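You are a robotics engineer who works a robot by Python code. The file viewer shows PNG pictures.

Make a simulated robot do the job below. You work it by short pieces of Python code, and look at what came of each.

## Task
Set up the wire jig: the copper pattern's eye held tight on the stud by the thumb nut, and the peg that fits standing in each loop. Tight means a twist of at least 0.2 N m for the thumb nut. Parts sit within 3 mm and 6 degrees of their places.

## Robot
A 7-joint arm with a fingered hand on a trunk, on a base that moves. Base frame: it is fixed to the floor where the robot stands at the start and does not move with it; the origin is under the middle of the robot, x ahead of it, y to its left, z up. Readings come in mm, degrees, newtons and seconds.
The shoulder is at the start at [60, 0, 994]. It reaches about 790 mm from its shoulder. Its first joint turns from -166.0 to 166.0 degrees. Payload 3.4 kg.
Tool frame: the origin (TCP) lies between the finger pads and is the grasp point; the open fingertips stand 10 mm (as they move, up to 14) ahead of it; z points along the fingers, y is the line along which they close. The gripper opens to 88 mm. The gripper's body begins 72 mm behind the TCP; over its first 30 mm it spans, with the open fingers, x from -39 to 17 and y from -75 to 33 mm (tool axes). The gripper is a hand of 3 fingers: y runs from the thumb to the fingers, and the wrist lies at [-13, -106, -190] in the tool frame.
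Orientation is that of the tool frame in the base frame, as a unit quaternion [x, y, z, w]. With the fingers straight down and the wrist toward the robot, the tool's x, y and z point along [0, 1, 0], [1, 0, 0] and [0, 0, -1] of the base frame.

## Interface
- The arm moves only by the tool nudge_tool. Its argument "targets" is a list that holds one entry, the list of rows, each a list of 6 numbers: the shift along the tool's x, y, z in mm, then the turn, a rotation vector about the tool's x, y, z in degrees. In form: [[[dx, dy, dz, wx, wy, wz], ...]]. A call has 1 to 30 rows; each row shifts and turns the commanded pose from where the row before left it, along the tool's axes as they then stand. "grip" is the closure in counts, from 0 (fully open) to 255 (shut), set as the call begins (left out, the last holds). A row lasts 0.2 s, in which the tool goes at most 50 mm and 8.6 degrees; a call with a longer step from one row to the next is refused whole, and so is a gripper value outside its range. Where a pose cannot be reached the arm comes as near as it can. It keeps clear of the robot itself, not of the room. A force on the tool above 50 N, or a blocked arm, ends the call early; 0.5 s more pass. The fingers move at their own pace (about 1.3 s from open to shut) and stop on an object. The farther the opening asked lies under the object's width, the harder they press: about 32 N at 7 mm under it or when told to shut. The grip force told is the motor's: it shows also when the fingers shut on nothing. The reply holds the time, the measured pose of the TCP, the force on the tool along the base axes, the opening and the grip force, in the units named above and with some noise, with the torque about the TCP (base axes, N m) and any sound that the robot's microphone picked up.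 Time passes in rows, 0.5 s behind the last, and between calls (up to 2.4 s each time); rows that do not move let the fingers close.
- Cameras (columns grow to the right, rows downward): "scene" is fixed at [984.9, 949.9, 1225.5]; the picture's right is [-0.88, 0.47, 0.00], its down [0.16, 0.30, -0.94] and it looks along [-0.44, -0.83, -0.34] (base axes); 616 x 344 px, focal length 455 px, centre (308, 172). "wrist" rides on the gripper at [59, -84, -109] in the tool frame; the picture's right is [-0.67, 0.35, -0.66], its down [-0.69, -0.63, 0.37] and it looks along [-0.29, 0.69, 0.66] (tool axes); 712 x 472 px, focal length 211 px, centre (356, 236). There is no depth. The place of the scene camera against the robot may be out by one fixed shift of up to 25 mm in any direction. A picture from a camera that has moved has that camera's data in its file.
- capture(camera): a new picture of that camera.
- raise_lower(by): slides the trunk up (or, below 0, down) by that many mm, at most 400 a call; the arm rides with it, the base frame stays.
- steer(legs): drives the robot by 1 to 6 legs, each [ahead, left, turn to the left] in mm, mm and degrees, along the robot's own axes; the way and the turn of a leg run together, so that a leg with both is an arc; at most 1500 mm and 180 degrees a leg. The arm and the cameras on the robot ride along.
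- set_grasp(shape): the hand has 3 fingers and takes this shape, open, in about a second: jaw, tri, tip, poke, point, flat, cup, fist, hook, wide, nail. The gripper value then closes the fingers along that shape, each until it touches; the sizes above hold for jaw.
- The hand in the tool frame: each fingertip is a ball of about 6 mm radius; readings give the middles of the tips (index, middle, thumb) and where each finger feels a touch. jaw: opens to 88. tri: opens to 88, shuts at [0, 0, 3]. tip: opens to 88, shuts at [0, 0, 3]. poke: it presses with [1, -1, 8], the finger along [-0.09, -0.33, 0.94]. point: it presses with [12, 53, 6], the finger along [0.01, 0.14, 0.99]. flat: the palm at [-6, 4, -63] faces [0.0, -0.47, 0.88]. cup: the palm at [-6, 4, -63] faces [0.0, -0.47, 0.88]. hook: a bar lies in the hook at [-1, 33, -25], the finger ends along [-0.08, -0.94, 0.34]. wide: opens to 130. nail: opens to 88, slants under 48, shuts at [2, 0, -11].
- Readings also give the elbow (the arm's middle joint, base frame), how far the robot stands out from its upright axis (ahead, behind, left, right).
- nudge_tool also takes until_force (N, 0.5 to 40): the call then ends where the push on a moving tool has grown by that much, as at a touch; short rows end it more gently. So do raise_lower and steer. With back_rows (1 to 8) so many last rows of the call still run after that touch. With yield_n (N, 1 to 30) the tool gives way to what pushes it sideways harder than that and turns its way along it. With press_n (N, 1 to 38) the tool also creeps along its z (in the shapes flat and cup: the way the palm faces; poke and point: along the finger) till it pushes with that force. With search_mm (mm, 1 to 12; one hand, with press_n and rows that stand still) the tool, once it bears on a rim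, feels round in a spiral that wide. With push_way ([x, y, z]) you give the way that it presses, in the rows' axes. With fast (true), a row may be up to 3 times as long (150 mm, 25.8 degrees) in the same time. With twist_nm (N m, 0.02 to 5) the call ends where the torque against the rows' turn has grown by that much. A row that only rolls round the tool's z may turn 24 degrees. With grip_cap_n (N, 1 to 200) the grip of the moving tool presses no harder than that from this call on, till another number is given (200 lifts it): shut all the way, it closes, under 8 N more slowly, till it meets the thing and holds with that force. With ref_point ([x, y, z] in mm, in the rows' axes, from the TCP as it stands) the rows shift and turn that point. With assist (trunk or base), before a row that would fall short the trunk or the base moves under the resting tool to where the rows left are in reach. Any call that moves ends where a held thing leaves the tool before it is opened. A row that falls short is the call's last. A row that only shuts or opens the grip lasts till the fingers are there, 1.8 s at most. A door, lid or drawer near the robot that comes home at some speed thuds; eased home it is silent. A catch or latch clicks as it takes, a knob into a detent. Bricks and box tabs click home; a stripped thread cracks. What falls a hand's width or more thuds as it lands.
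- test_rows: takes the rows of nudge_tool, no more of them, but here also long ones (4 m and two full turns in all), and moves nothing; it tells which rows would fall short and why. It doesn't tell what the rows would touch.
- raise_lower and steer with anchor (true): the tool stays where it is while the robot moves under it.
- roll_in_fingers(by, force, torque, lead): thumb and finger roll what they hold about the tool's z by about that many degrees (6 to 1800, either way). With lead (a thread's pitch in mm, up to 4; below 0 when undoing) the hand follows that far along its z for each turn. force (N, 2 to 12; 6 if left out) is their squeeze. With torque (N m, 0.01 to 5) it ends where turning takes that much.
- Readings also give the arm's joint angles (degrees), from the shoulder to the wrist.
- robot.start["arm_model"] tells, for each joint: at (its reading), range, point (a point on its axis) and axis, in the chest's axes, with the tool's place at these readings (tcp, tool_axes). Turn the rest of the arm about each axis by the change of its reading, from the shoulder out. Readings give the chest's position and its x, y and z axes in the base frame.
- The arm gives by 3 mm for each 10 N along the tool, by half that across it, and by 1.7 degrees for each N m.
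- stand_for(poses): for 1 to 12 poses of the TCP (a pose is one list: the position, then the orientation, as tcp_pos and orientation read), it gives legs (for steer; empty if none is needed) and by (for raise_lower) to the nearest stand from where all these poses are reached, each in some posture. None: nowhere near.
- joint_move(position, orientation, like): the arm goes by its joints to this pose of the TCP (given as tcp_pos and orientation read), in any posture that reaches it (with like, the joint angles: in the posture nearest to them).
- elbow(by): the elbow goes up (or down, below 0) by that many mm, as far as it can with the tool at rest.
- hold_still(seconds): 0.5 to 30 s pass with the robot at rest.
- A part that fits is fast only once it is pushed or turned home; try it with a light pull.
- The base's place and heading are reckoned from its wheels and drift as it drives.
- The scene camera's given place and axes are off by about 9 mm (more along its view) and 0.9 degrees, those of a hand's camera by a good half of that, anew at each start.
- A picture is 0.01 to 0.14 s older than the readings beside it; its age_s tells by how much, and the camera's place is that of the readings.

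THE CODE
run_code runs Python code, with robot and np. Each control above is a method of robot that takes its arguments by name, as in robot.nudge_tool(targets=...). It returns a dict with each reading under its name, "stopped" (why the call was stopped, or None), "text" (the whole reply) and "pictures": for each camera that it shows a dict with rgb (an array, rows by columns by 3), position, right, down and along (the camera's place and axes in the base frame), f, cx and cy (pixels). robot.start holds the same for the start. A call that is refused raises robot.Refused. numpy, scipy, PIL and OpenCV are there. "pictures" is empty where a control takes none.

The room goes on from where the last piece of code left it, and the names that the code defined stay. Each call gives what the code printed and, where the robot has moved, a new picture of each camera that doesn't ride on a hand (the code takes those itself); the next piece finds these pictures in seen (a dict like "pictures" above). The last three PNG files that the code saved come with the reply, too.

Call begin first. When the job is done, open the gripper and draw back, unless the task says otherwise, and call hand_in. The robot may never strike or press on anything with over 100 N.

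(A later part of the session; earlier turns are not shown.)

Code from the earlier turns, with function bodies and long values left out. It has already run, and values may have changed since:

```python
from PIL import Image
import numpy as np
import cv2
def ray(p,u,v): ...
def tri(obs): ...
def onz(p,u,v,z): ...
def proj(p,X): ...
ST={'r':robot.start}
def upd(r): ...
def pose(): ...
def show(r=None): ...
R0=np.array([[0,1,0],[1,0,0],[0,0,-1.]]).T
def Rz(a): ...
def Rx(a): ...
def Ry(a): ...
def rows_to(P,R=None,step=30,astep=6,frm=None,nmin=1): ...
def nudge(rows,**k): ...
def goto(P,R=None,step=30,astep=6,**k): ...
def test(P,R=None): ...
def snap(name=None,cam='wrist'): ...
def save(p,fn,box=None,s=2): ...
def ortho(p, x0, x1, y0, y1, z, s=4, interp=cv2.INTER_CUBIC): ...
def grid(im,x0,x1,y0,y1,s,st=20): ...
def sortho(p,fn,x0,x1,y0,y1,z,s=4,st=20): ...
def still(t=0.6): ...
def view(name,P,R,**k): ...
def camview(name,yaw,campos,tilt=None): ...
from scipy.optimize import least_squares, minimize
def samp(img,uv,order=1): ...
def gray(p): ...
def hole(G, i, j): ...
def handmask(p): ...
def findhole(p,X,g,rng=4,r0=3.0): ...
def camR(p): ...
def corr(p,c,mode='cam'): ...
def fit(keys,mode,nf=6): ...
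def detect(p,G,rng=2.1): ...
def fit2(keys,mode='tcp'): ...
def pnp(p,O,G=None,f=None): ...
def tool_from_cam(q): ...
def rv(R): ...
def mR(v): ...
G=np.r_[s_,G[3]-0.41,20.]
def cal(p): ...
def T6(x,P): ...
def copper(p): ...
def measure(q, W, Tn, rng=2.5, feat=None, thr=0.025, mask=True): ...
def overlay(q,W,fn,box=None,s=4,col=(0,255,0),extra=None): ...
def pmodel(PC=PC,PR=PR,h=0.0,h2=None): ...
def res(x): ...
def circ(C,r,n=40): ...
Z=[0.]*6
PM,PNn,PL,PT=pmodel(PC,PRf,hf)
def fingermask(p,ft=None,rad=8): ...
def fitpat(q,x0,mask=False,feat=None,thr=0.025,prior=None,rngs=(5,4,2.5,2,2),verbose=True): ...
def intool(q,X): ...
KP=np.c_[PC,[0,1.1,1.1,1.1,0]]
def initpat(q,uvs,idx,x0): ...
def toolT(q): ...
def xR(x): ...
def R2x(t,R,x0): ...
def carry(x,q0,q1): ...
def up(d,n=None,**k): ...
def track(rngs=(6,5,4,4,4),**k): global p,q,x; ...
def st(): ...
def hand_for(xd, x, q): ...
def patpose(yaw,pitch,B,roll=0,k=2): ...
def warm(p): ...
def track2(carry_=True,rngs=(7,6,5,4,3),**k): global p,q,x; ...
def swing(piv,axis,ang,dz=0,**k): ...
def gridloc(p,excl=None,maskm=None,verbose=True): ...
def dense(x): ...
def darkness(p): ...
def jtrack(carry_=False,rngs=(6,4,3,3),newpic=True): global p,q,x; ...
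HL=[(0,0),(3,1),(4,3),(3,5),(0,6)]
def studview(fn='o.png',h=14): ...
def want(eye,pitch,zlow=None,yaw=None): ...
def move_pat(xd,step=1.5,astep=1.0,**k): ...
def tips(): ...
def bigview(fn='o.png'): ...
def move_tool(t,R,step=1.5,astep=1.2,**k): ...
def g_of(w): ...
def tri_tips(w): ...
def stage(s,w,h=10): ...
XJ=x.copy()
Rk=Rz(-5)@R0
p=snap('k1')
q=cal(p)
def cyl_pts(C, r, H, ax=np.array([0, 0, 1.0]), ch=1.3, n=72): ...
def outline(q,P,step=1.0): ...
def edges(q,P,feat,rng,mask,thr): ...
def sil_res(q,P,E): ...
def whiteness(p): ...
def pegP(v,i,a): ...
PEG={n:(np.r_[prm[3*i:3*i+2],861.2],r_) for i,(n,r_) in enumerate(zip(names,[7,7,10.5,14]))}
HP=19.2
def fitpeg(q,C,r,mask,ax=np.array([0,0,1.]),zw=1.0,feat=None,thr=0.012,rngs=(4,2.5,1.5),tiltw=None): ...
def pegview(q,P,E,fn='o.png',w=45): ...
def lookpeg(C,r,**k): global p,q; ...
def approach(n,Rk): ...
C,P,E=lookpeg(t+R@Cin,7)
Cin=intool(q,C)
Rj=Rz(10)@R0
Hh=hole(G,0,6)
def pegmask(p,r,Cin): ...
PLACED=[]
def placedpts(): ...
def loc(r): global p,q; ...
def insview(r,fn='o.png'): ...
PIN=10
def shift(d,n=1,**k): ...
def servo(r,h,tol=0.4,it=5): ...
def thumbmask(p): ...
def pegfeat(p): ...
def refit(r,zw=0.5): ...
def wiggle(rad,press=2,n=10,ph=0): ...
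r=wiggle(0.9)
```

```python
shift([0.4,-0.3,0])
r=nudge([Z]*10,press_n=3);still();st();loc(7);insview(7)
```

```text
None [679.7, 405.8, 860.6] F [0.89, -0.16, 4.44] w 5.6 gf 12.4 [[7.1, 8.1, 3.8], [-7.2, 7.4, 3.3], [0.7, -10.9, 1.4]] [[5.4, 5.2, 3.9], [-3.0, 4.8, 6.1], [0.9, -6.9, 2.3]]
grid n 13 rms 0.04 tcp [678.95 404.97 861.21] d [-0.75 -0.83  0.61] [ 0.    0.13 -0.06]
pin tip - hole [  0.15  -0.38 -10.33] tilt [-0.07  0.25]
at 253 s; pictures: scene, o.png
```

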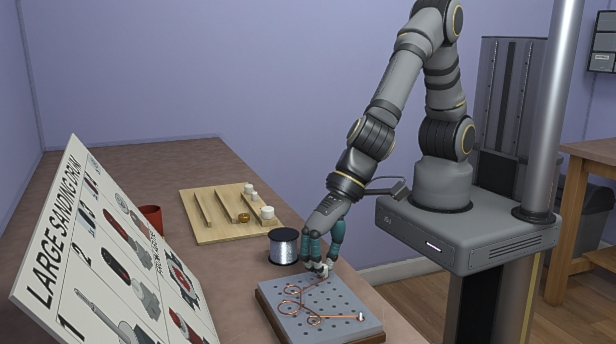

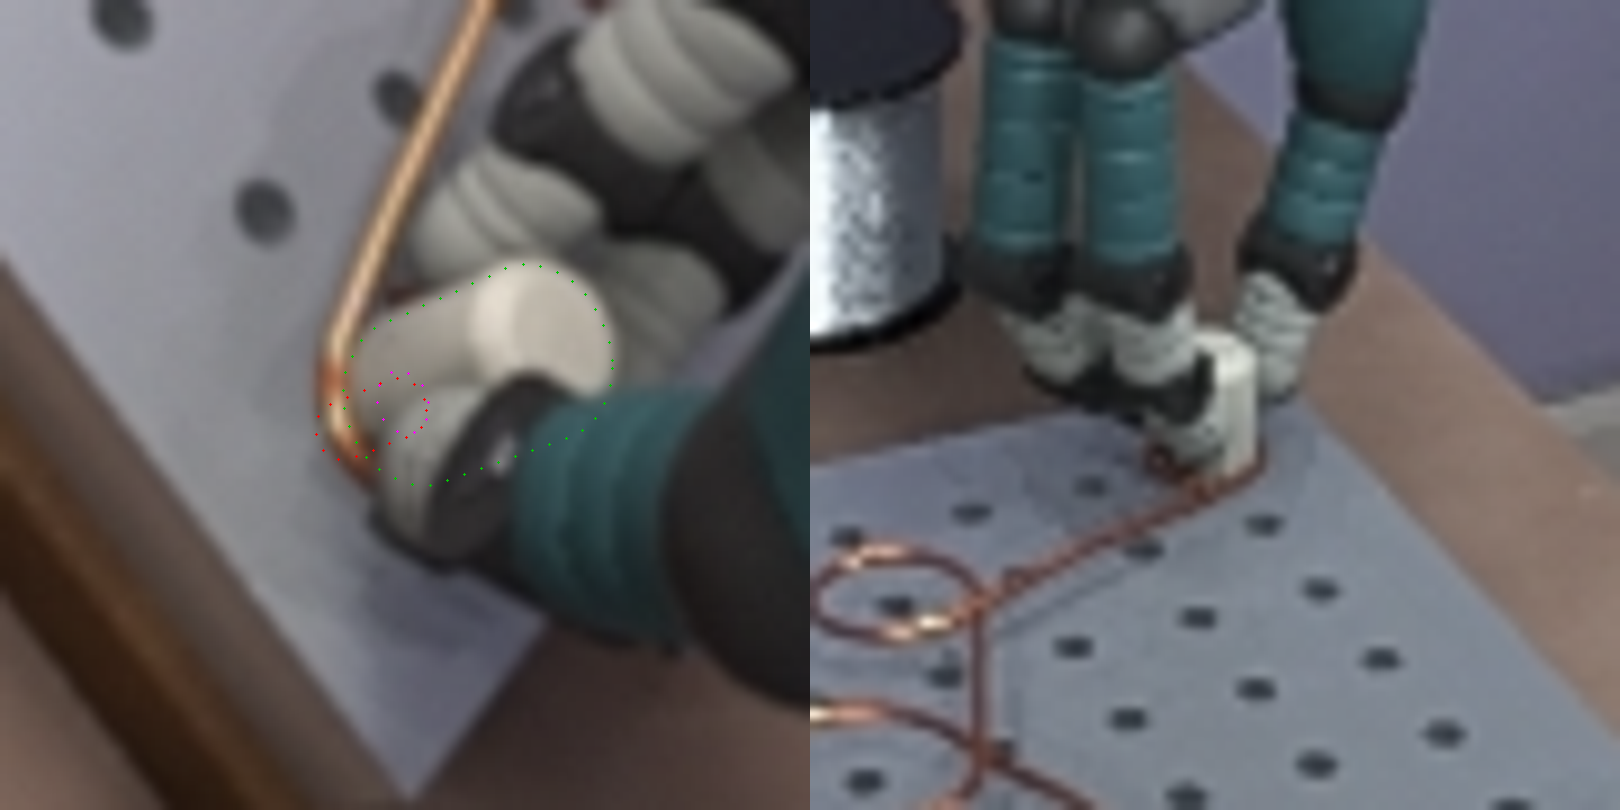

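```python
def release(r):
    up(0.8,n=1);nudge([Z],grip=g_of(2*r+9));still();st();up(10);up(30,n=4);still()
    PLACED.append((Hh.copy(),r))
def jigcheck(fn='o.png'):
    global p,q,XJ
    p=snap();q=gridloc(p,placedpts())
    m=fingermask(q)
    for c,r in PLACED:
        uv=proj(q,cyl_pts(c+[0,0,HP],r-2,HP-3));cv2.fillPoly(m,[cv2.convexHull(uv.astype(np.float32))[:,0].astype(np.int32)],1)
    XJ=fitpat(q,XJ,m,feat=darkness(p),thr=0.04,rngs=(4,3,3),prior=np.array([0,0,3,10,10,0]));print(T6(XJ,KP)-[hole(G,*h) for h in HL])
    ex=np.vstack([np.vstack([circ(c+[0,0,HP],r-1.3,20)]) for c,r in PLACED])
    uv=proj(q,np.vstack([T6(XJ,PM),ex]));b=(max(0,int(uv[:,0].min()-15)),max(0,int(uv[:,1].min()-15)),int(uv[:,0].max()+15),min(472,int(uv[:,1].max()+15)))
    overlay(q,T6(XJ,PM),fn,b,1000/max(b[2]-b[0],b[3]-b[1]),extra=ex)
release(7);jigcheck()
```

```text
None [679.2, 406.0, 860.3] F [-0.02, -0.05, 0.21] w 23.6 gf 0.1 [[7.0, 18.6, 3.2], [-6.5, 18.3, 3.3], [0.1, -17.5, 3.8]] None
grid n 11 rms 0.06 tcp [679.52 405.05 900.58] d [-0.18  0.15 -0.72] [ 0.03  0.24 -0.09]
pat [689.2  525.2  847.09   0.26   0.    -4.55] n 149 [ 6 23 24 21  0 21 15 17 22] rms 0.52
[[-0.17 -0.47  1.46]
 [ 0.03 -0.01  2.45]
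 [ 0.37  0.12  2.26]
 [ 0.67 -0.06  2.08]
 [ 0.79 -0.55  0.91]]
at 258 s; pictures: scene, o.png
```

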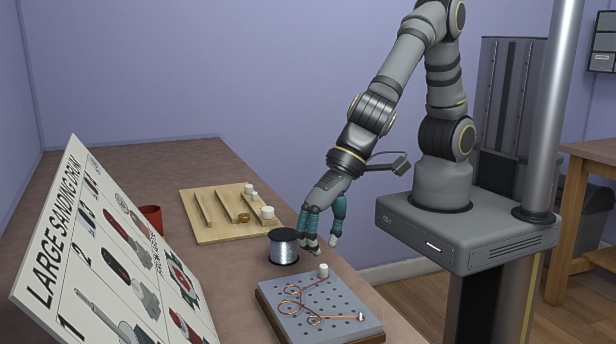

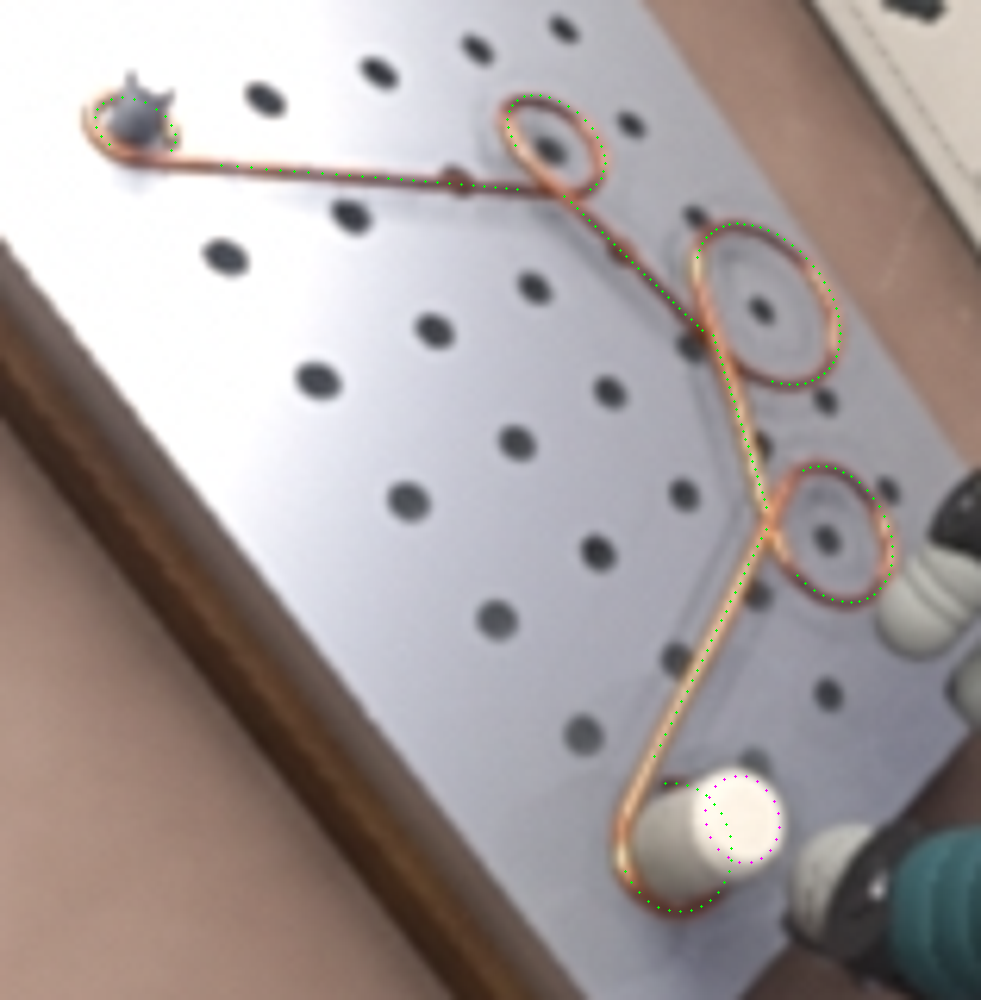

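```python
def pick(n,Rk,cap=12):
    global Cin,C,REF
    r_=PEG[n][1]
    C=approach(n,Rk);d=intool(q,C)
    e=d-[0.3,0.8 if r_<8 else 0.3,-3.5]
    if np.abs(e).max()>0.7:
        nudge([[*e,0,0,0],Z]);still();C,P,E=lookpeg(C,r_)
    nudge([Z],grip=255,grip_cap_n=cap);still(1);st()
    C,P,E=lookpeg(C,r_);a=pegview(q,P,E,None);Cin=intool(q,C);REF=(p,Cin.copy())
    up(8,n=5);up(22,n=6);still();st()
    t,R=toolT(cal(snap()));C,P,E=lookpeg(t+R@Cin,r_);b=pegview(q,P,E,None);Cin=intool(q,C)
    Image.fromarray(np.hstack([a,b])).save('o.png')
goto([675,330,935],Rj);goto([660,110,935],Rk)
pick('s2',Rk)
```

```text
peg top [649.31  35.4  861.13] tool [ 0.69 -0.37 15.97] tilt [ 0. -0.] n 60 rms 0.25
None [649.3, 35.2, 858.5] F [0.07, 0.06, 0.07] w 25.4 gf 0.1 [[7.2, 18.9, 3.3], [-6.3, 18.6, 3.2], [0.3, -19.0, 1.9]] None
peg top [650.02  34.47 861.17] tool [-0.67  0.78 -2.67] tilt [0. 0.] n 45 rms 0.16
peg top [650.25  34.69 861.2 ] tool [ 0.68 -0.12 -3.5 ] tilt [-0.  0.] n 47 rms 0.20
peg top [650.7   32.64 861.23] tool [-0.04  1.4  -3.34] tilt [0. 0.] n 46 rms 0.18
None [649.3, 32.8, 857.9] F [0.22, -0.13, 0.0] w 7.4 gf 11.0 [[8.4, 7.9, 2.7], [-8.7, 9.4, 3.6], [1.2, -10.1, 2.1]] [[4.7, 5.3, 3.1], [-4.4, 6.1, 3.0], [1.0, -6.4, 1.3]]
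peg top [651.03  32.72 861.23] tool [ 0.07  1.73 -3.34] tilt [-0.  0.] n 17 rms 0.04
None [648.9, 33.2, 888.2] F [0.15, 0.11, 0.32] w 7.4 gf 11.8 [[8.4, 7.9, 2.7], [-8.7, 8.0, 2.3], [1.2, -10.1, 2.1]] [[5.1, 5.4, 3.1], [-4.9, 6.0, 4.4], [1.1, -6.0, 1.6]]
peg top [650.39  33.26 891.53] tool [ 0.19  1.47 -3.34] tilt [-0.  0.] n 18 rms 0.06
at 274 s; pictures: scene, o.png
```

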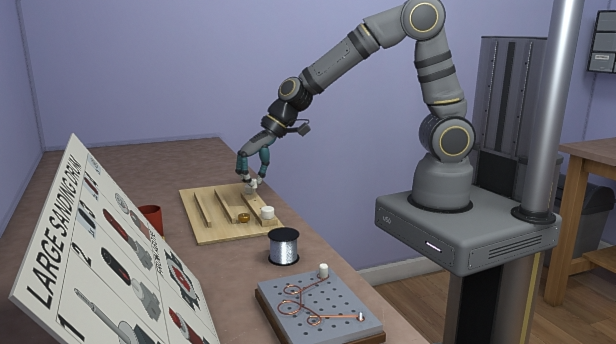

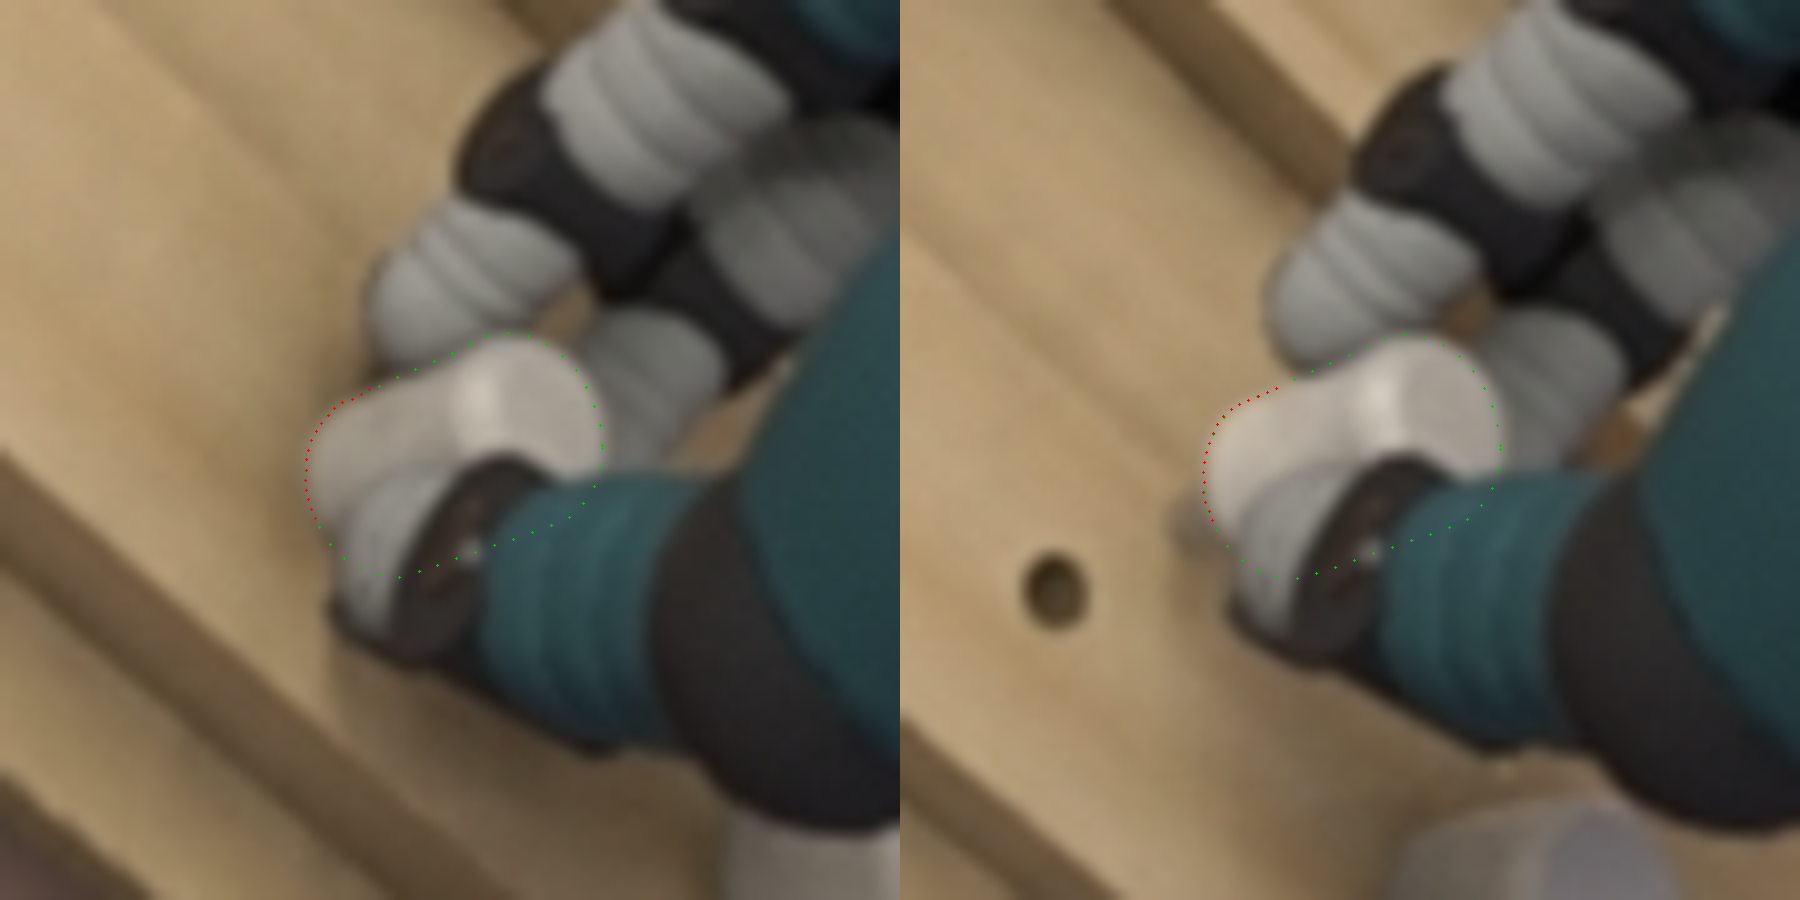

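```python
def bring(h,r_,yaw):
    global Hh,Rj
    Hh=hole(G,*h);Rj=Rz(yaw)@R0
    t,_=pose();goto([t[0]+5,t[1]+40,930],step=15);goto([700,300,935],Rz(yaw/2)@R0,step=20)
    goto(Hh+[0,0,70],Rj,step=15);goto(Hh+[0,0,40],Rj,step=10);still();st();show()
    servo(r_,3);st();insview(r_)
bring((3,1),7,35)
```

```text
None [746.3, 501.1, 885.1] F [0.2, 0.14, -0.08] w 6.4 gf 12.1 [[6.6, 8.4, 3.2], [-8.1, 8.1, 3.1], [-0.2, -9.8, 2.3]] [[3.8, 5.8, 3.2], [-4.5, 6.3, 3.9], [0.5, -5.9, 2.3]]
t 283.5 stop None tcp [746.3, 501.1, 885.1] q [0.461, 0.888, -0.001, -0.004] F [-0.2, -0.5, -0.1] M [-0.05, 0.02, 0.0] w 6.4 gf 12.1 J [-20.0, 33.8, 9.9, 84.7, 0.1, 25.5, -8.7]
grid n 20 rms 0.06 tcp [746.93 502.09 884.68] d [ 0.63  0.99 -0.42] [0.03 0.   0.06]
pin tip - hole [ 0.43  2.64 13.18] tilt [-0.46  0.14]
grid n 20 rms 0.06 tcp [746.62 498.71 874.32] d [-0.28  0.41 -1.28] [0.   0.14 0.03]
pin tip - hole [ 0.06 -0.75  2.82] tilt [-0.59  0.11]
grid n 18 rms 0.08 tcp [746.53 499.54 874.78] d [-0.47 -0.66  0.18] [0.05 0.18 0.04]
pin tip - hole [-0.06  0.1   3.28] tilt [-0.64  0.16]
None [747.0, 500.2, 874.6] F [0.29, -0.26, 0.16] w 6.4 gf 12.0 [[6.6, 8.4, 3.2], [-8.1, 8.1, 3.1], [-0.2, -9.8, 2.3]] [[4.2, 5.5, 3.2], [-4.8, 6.3, 4.7], [-0.2, -5.9, 1.6]]
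at 286 s; pictures: scene, o.png
```

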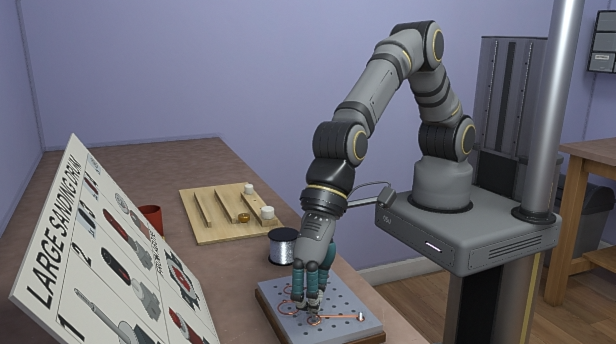

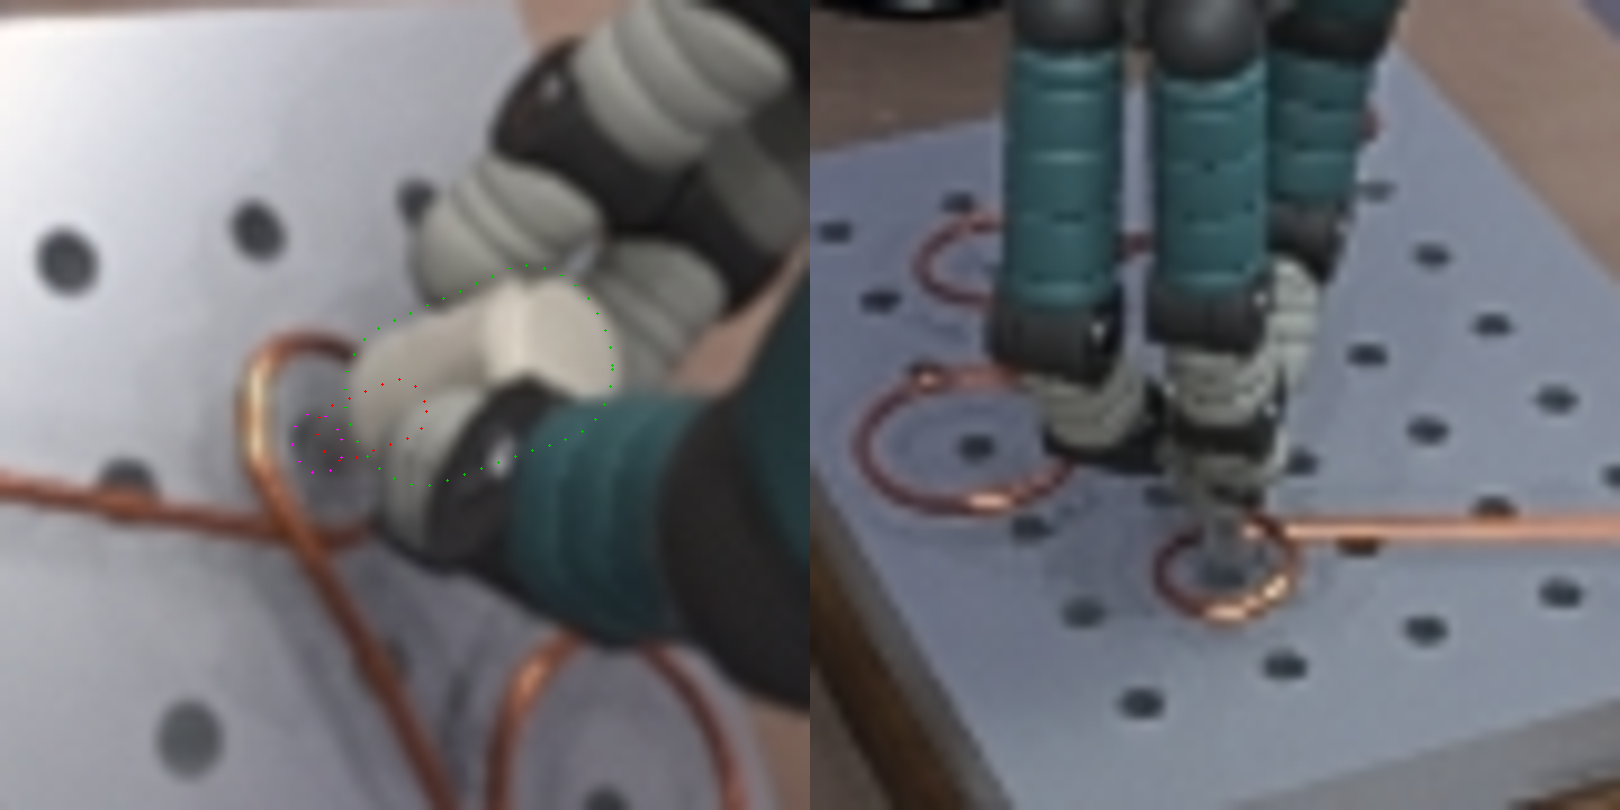

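```python
def inhand(r_,pp=None,C0t=None,fn=None):
    pp=p if pp is None else pp;qq=cal(pp);t,R=toolT(qq);C0t=Cin if C0t is None else C0t
    f=pp['rgb'].astype(float)[...,0]/1000;m=thumbmask(pp);v=np.zeros(3)
    def P(v): return cyl_pts(t+R@(C0t+[v[0],v[1],0]),r_+v[2],HP,-R[:,2])
    for rng in (3,1.8,1.2):
        E=edges(qq,P(v),f,rng,m,0.004)
        o=least_squares(lambda v:np.r_[sil_res(qq,P(v),E),v[:2]*0.05,v[2]*4],v,loss='soft_l1',f_scale=.2);v=o.x
    print('inhand d',v,'n',len(E),'rms %.2f'%np.sqrt(np.mean(o.fun**2)))
    if fn:pegview(qq,P(v),E,fn,30 if r_<8 else 45)
    return C0t+[v[0],v[1],0]
Cin=inhand(7,fn='o2.png');print(Cin)
servo(7,3);Cin=inhand(7);loc(7);insview(7)
```

```text
inhand d [-1.09 -0.38  0.21] n 47 rms 0.35
[-0.9   1.1  -3.34]
grid n 18 rms 0.07 tcp [746.53 499.54 874.78] d [-0.47 -0.66  0.18] [0.03 0.18 0.03]
pin tip - hole [ 0.26 -1.01  3.27] tilt [-0.64  0.14]
grid n 20 rms 0.07 tcp [746.41 500.39 874.17] d [ 0.61  0.39 -0.53] [0.01 0.14 0.03]
pin tip - hole [ 0.17 -0.17  2.67] tilt [-0.6   0.12]
inhand d [0.03 0.03 0.18] n 47 rms 0.35
grid n 20 rms 0.07 tcp [746.43 500.39 874.15] d [ 0.63  0.39 -0.55] [0.   0.15 0.03]
pin tip - hole [ 0.19 -0.13  2.64] tilt [-0.61  0.11]
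at 287 s; pictures: scene, o2.png, o.png
```

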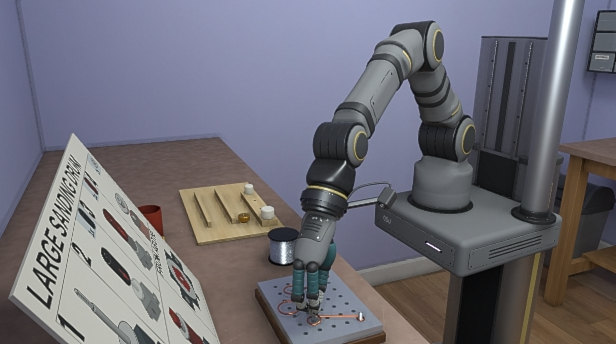

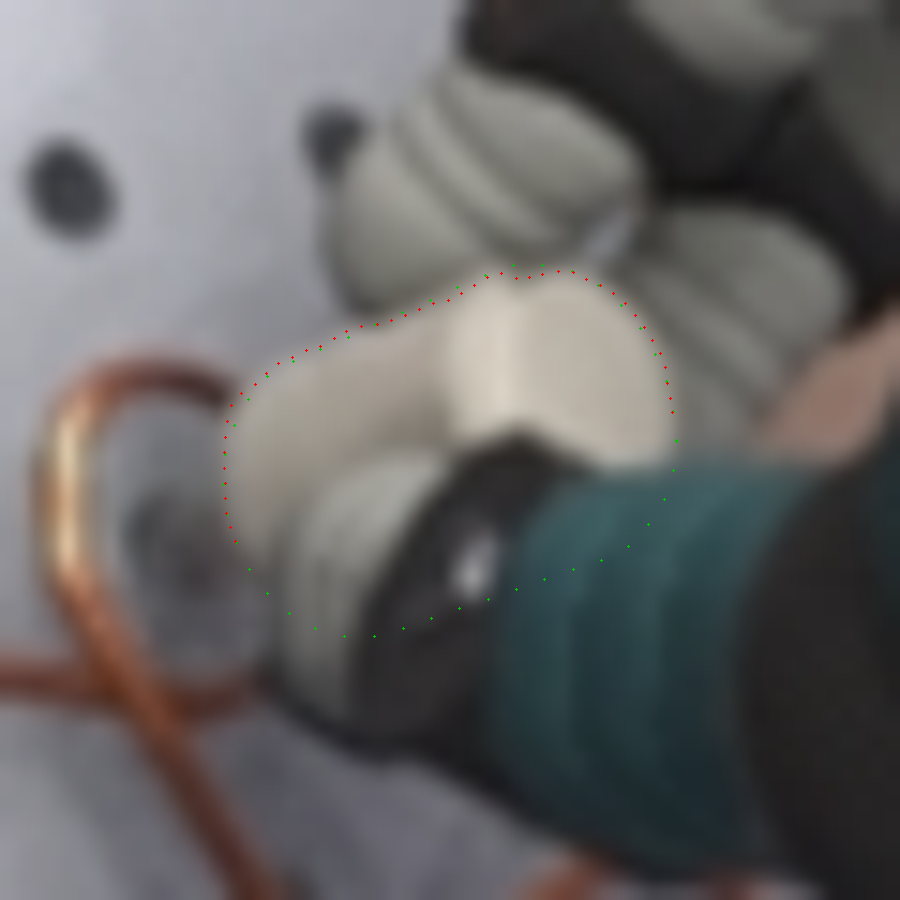

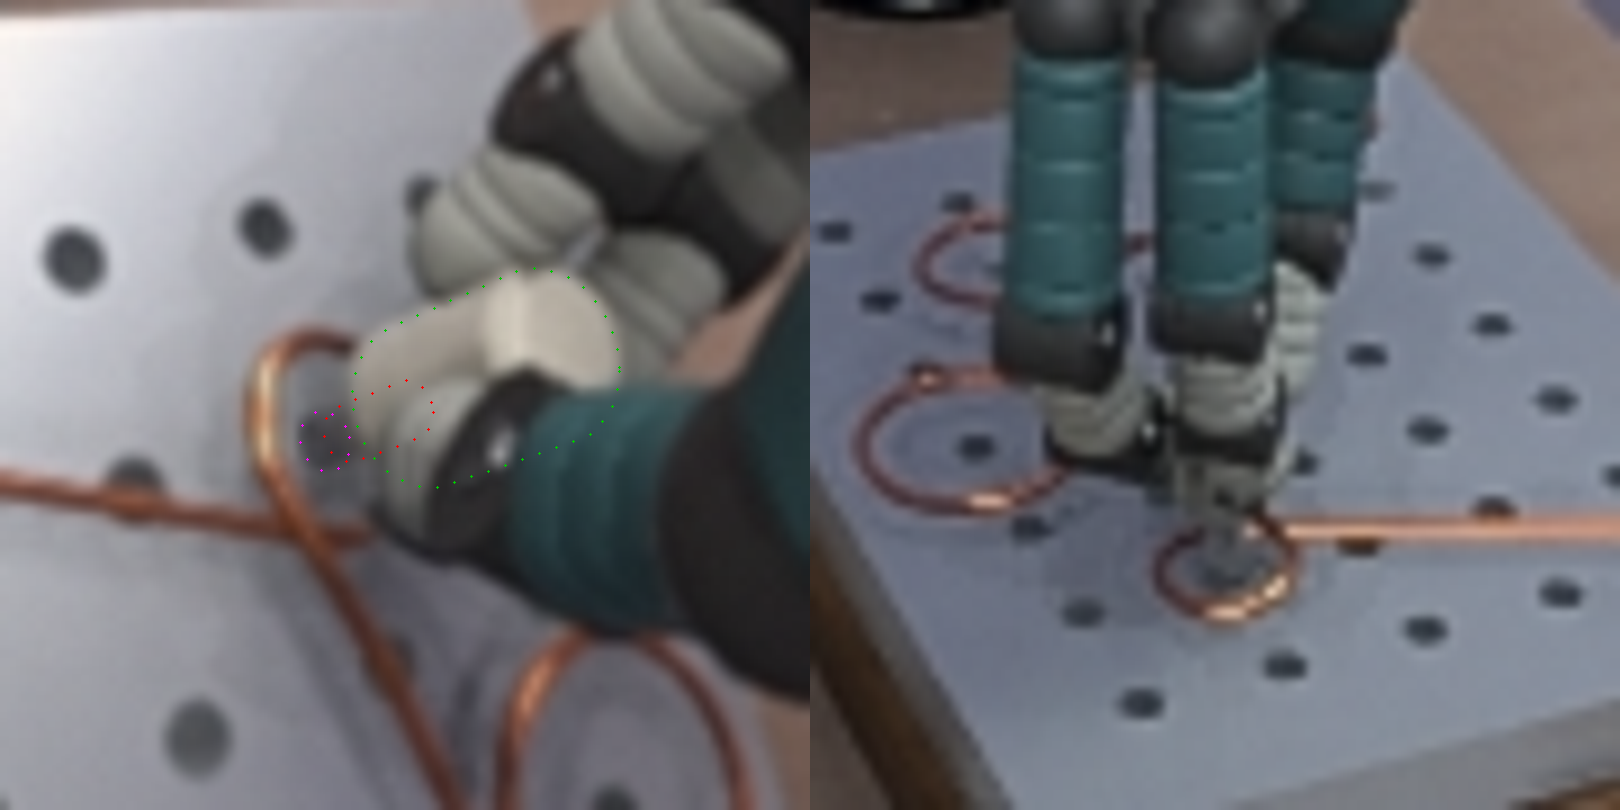

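```python
def insert(r_):
    r=nudge([[0,0,1.0,0,0,0]]*7,until_force=2.5);print(r['stopped']);still();st();e=loc(r_)
    for rad in (0.9,1.3):
        if e[2]>-1.2:
            wiggle(rad);e=loc(r_)
    if e[2]<=-1.2:
        nudge([Z]*10,press_n=3);still();st();e=loc(r_)
    insview(r_);return e
e=insert(7)
```

```text
stopped in row 7: the force on the tool changed by as much as was asked; the commanded pose now lies on the row's line, as far along as the tool got
None [746.2, 500.4, 871.2] F [1.4, -0.17, -1.01] w 6.4 gf 12.2 [[6.6, 8.4, 3.2], [-8.0, 9.3, 3.2], [-0.2, -9.8, 2.3]] [[4.2, 6.3, 3.6], [-4.6, 5.7, 5.1], [0.0, -6.3, 2.0]]
grid n 18 rms 0.05 tcp [746.59 500.2  870.4 ] d [ 0.39 -0.2  -0.8 ] [0.02 0.04 0.03]
pin tip - hole [ 0.4  -0.31 -1.11] tilt [-0.5   0.13]
None [748.2, 500.2, 861.8] F [0.98, 0.3, 0.06] w 6.9 gf 12.3 [[6.6, 8.4, 3.2], [-8.0, 9.3, 3.2], [-0.2, -9.8, 2.3]] [[3.7, 6.0, 2.8], [-5.2, 6.1, 5.9], [0.2, -6.4, 1.8]]
grid n 17 rms 0.06 tcp [746.67 500.3  861.53] d [-1.53  0.1  -0.27] [0.   0.15 0.02]
pin tip - hole [ 0.43 -0.22 -9.98] tilt [-0.61  0.11]
None [747.0, 501.9, 860.4] F [1.44, 0.12, 3.07] w 7.3 gf 12.3 [[6.6, 8.4, 3.2], [-8.5, 8.3, 2.7], [-0.2, -9.8, 2.3]] [[4.2, 5.4, 2.4], [-4.8, 6.4, 4.9], [-0.6, -5.5, 2.1]]
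grid n 17 rms 0.11 tcp [746.57 500.4  860.93] d [-0.43 -1.5   0.53] [ 0.02  0.24 -0.08]
pin tip - hole [  0.36  -0.09 -10.58] tilt [-0.54  0.18]
at 296 s; pictures: scene, o.png
```

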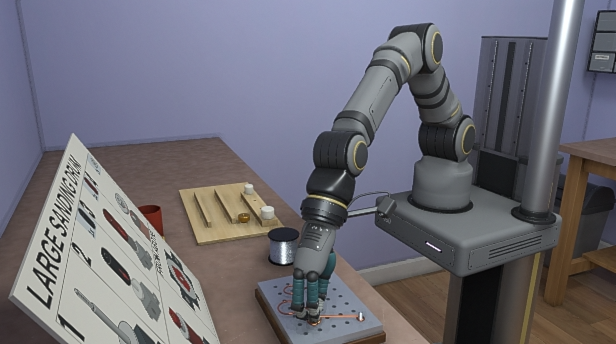

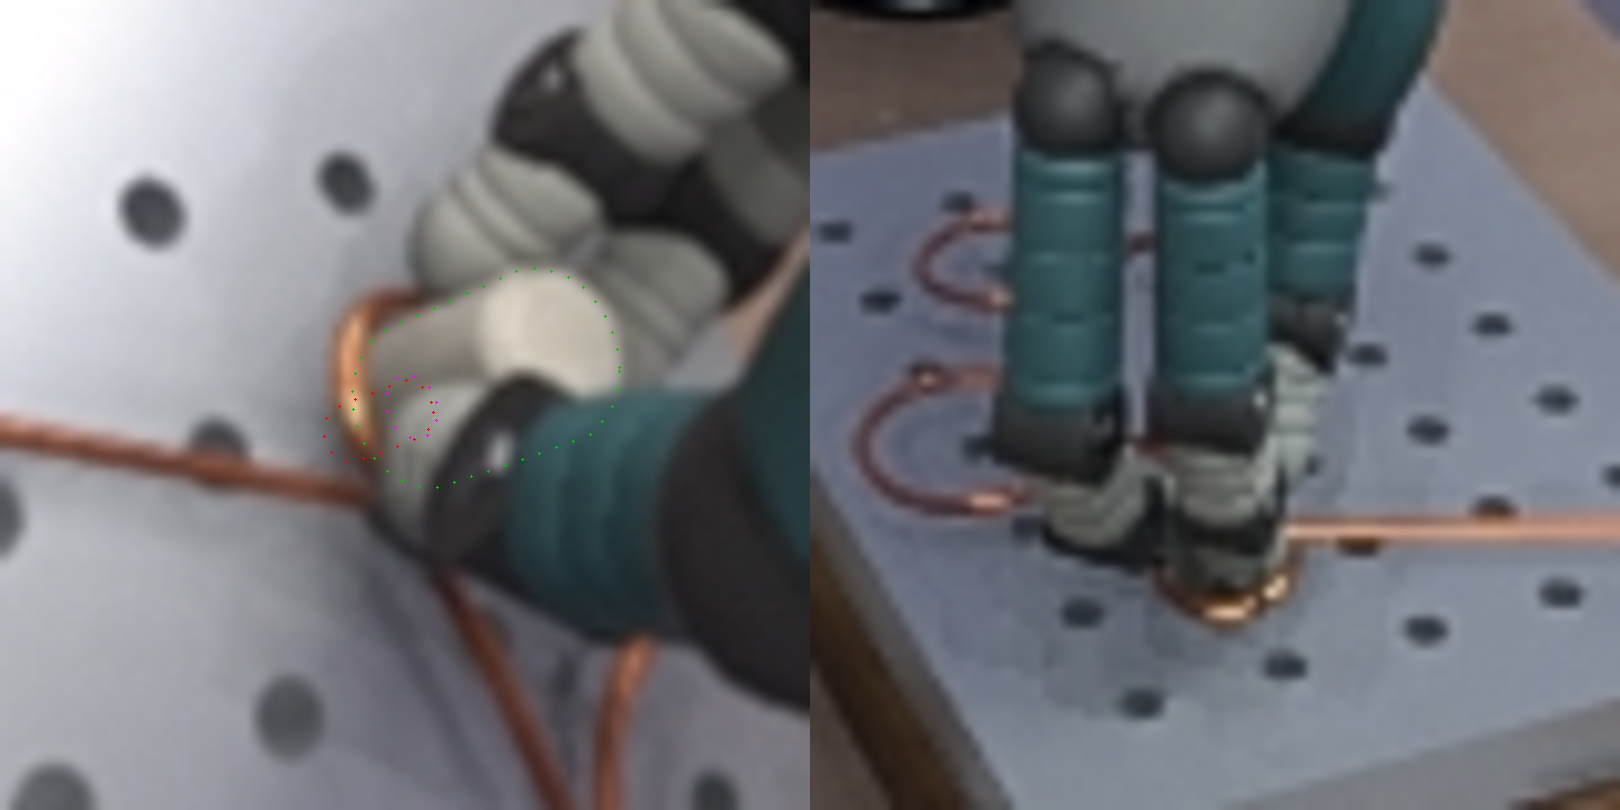

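```python
release(7);jigcheck('o1.png')
t,_=pose();goto([t[0],t[1]-20,935]);goto([690,300,935],Rz(10)@R0);goto([660,60,935],Rk)
pick('m',Rk)
```

```text
None [747.3, 502.0, 860.1] F [-0.21, -0.08, -0.15] w 23.1 gf 0.0 [[6.7, 16.8, 2.9], [-8.2, 17.2, 3.4], [0.5, -18.5, 1.8]] None
grid n 21 rms 0.08 tcp [746.48 499.92 900.67] d [-0.92 -0.18  0.97] [0.1  0.11 0.11]
pat [689.14 525.23 847.2    0.28   0.01  -4.54] n 135 [ 2  0 19 30  5 23 17 17 22] rms 0.53
[[-0.22 -0.45  1.57]
 [-0.02  0.02  2.54]
 [ 0.32  0.15  2.33]
 [ 0.63 -0.04  2.15]
 [ 0.75 -0.53  0.98]]
peg top [644.79 -17.8  861.07] tool [ 0.85  0.26 18.13] tilt [ 0. -0.] n 84 rms 0.22
None [645.4, -18.2, 859.2] F [-0.08, 0.08, 0.06] w 32.7 gf 0.0 [[6.9, 21.2, 2.9], [-8.3, 22.3, 2.7], [-1.5, -22.6, 1.9]] None
peg top [646.2  -18.7  861.34] tool [-0.44  0.83 -2.14] tilt [-0.  0.] n 70 rms 0.26
peg top [645.62 -18.02 861.42] tool [ 0.06 -0.19 -4.12] tilt [ 0. -0.] n 69 rms 0.21
None [645.8, -18.1, 857.3] F [-0.02, 0.38, 0.08] w 14.7 gf 8.2 [[8.0, 11.5, 3.5], [-7.9, 11.6, 3.1], [-0.2, -16.3, 1.7]] [[6.1, 7.9, 3.2], [-5.5, 7.0, 2.7], [1.1, -10.9, 1.8]]
peg top [645.54 -17.49 861.42] tool [ 0.58 -0.32 -4.12] tilt [-0.  0.] n 34 rms 0.18
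None [646.3, -18.0, 887.7] F [-0.09, 0.19, -0.06] w 12.9 gf 8.9 [[6.3, 11.8, 3.9], [-7.9, 11.6, 3.1], [-0.7, -16.0, 3.1]] [[4.3, 8.4, 3.8], [-4.6, 7.2, 2.4], [1.3, -12.0, 3.3]]
peg top [645.22 -17.54 891.81] tool [ 0.36 -1.12 -4.11] tilt [-0.  0.] n 34 rms 0.11
at 319 s; pictures: scene, o1.png, o.png
```

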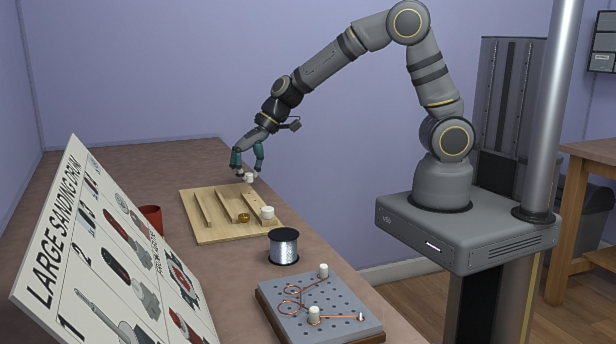

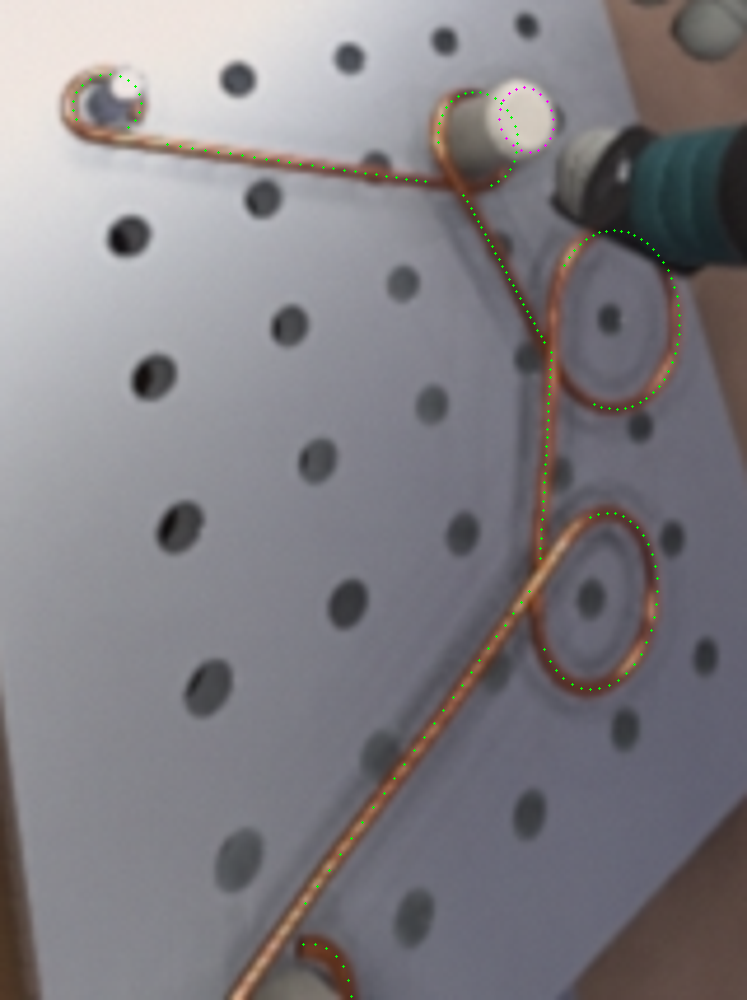

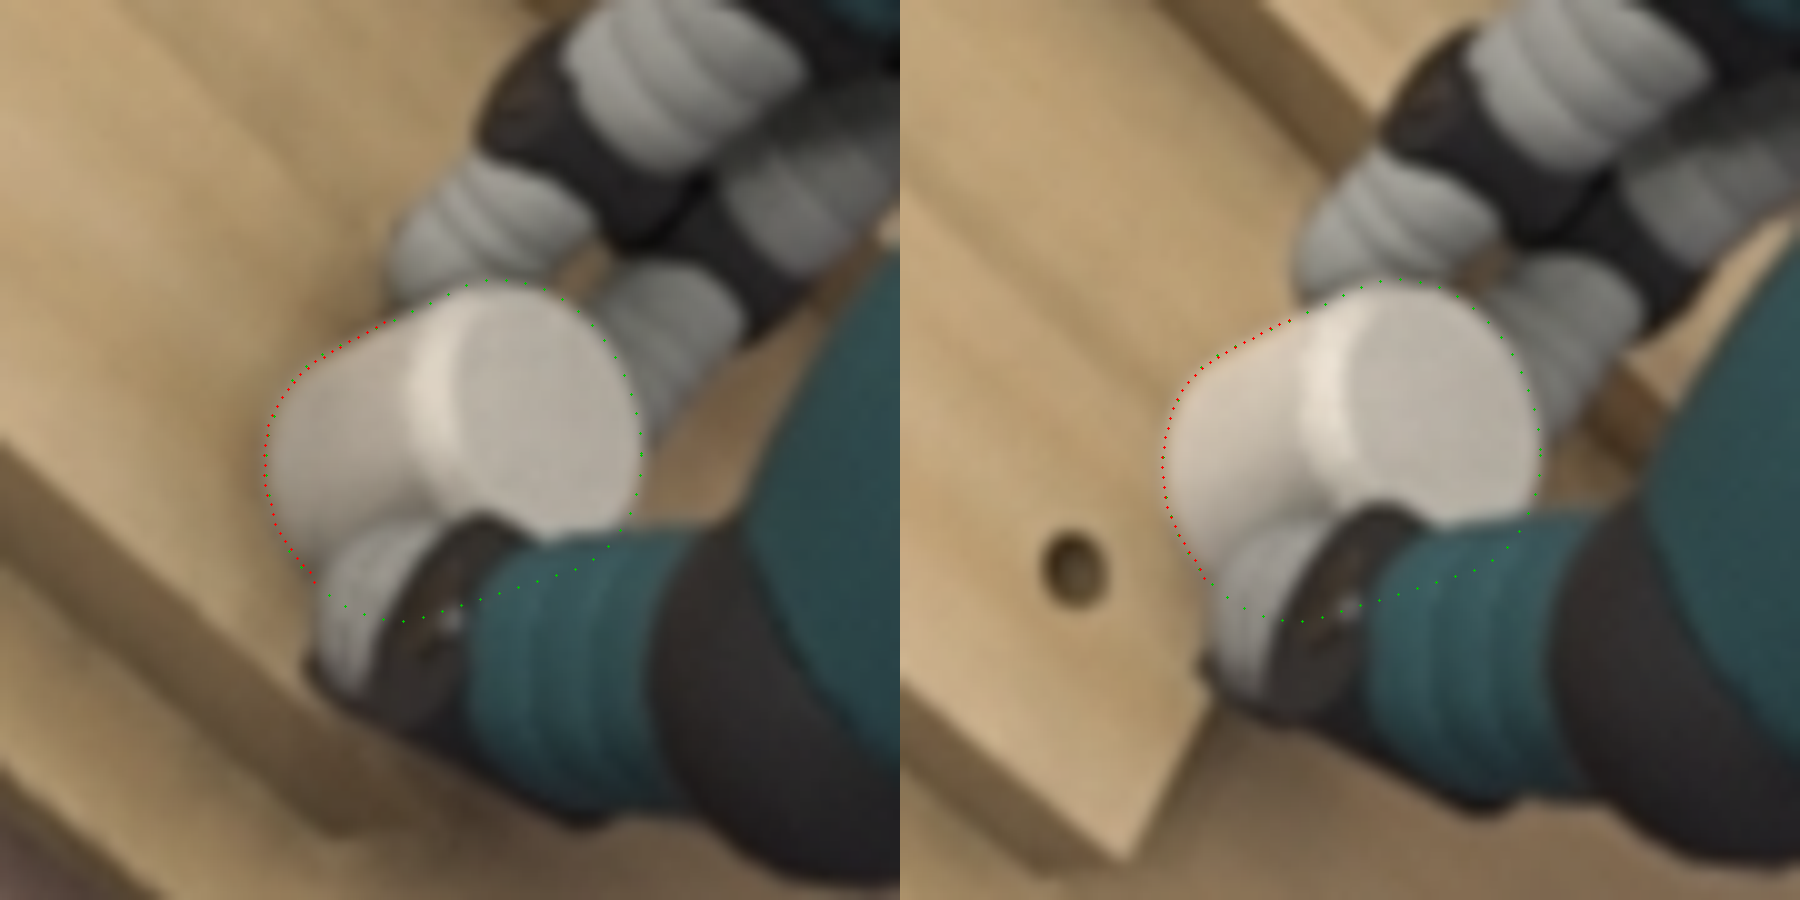

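```python
def bring(h,r_,yaw):
    global Hh,Rj,Cin
    Hh=hole(G,*h);Rj=Rz(yaw)@R0
    t,_=pose();goto([t[0]+5,t[1]+40,930],step=15);goto([700,300,935],Rz(yaw/2)@R0,step=20)
    goto(Hh+[0,0,70],Rj,step=15);goto(Hh+[0,0,40],Rj,step=10);still();st();show()
    servo(r_,4,it=1);Cin=inhand(r_,fn='o2.png');servo(r_,3);inhand(r_);st();insview(r_)
print('ref check',inhand(10.5,REF[0],REF[1])-REF[1])
bring((3,5),10.5,15)
```

```text
inhand d [-0.1   0.18 -0.24] n 73 rms 0.27
ref check [-0.1   0.18  0.  ]
None [740.8, 420.1, 884.4] F [0.27, -0.01, -0.19] w 12.8 gf 8.5 [[6.3, 11.8, 3.9], [-7.9, 11.6, 3.1], [-0.7, -16.0, 3.1]] [[5.3, 8.1, 4.0], [-5.0, 8.1, 2.9], [0.7, -12.3, 2.3]]
t 328.4 stop None tcp [740.8, 420.1, 884.4] q [0.608, 0.794, -0.003, 0.002] F [-0.6, 0.3, -0.6] M [0.0, 0.0, 0.03] w 12.8 gf 8.5 J [-22.3, 24.2, 0.8, 99.2, -15.1, 20.7, 20.1]
grid n 18 rms 0.08 tcp [739.56 419.94 884.26] d [-1.24 -0.16 -0.14] [-0.04  0.05 -0.01]
pin tip - hole [-2.05 -1.03 13.54] tilt [-0.07 -0.45]
grid n 17 rms 0.06 tcp [741.54 421.18 874.67] d [-1.16 -1.62 -0.33] [0.07 0.1  0.05]
pin tip - hole [-0.09  0.26  3.96] tilt [-0.13 -0.34]
inhand d [ 0.    0.26 -0.06] n 75 rms 0.22
grid n 17 rms 0.06 tcp [741.53 421.17 874.69] d [-1.17 -1.63 -0.31] [0.06 0.12 0.05]
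pin tip - hole [0.15 0.32 3.98] tilt [-0.14 -0.35]
inhand d [ 0.01  0.   -0.07] n 75 rms 0.22
None [742.7, 422.8, 875.0] F [-0.28, 0.1, 0.02] w 12.8 gf 8.2 [[6.3, 11.8, 3.9], [-7.9, 11.6, 3.1], [-0.7, -16.0, 3.1]] [[4.8, 7.8, 4.3], [-5.3, 8.3, 3.8], [0.8, -11.6, 3.1]]
at 330 s; pictures: scene, o2.png, o.png
```

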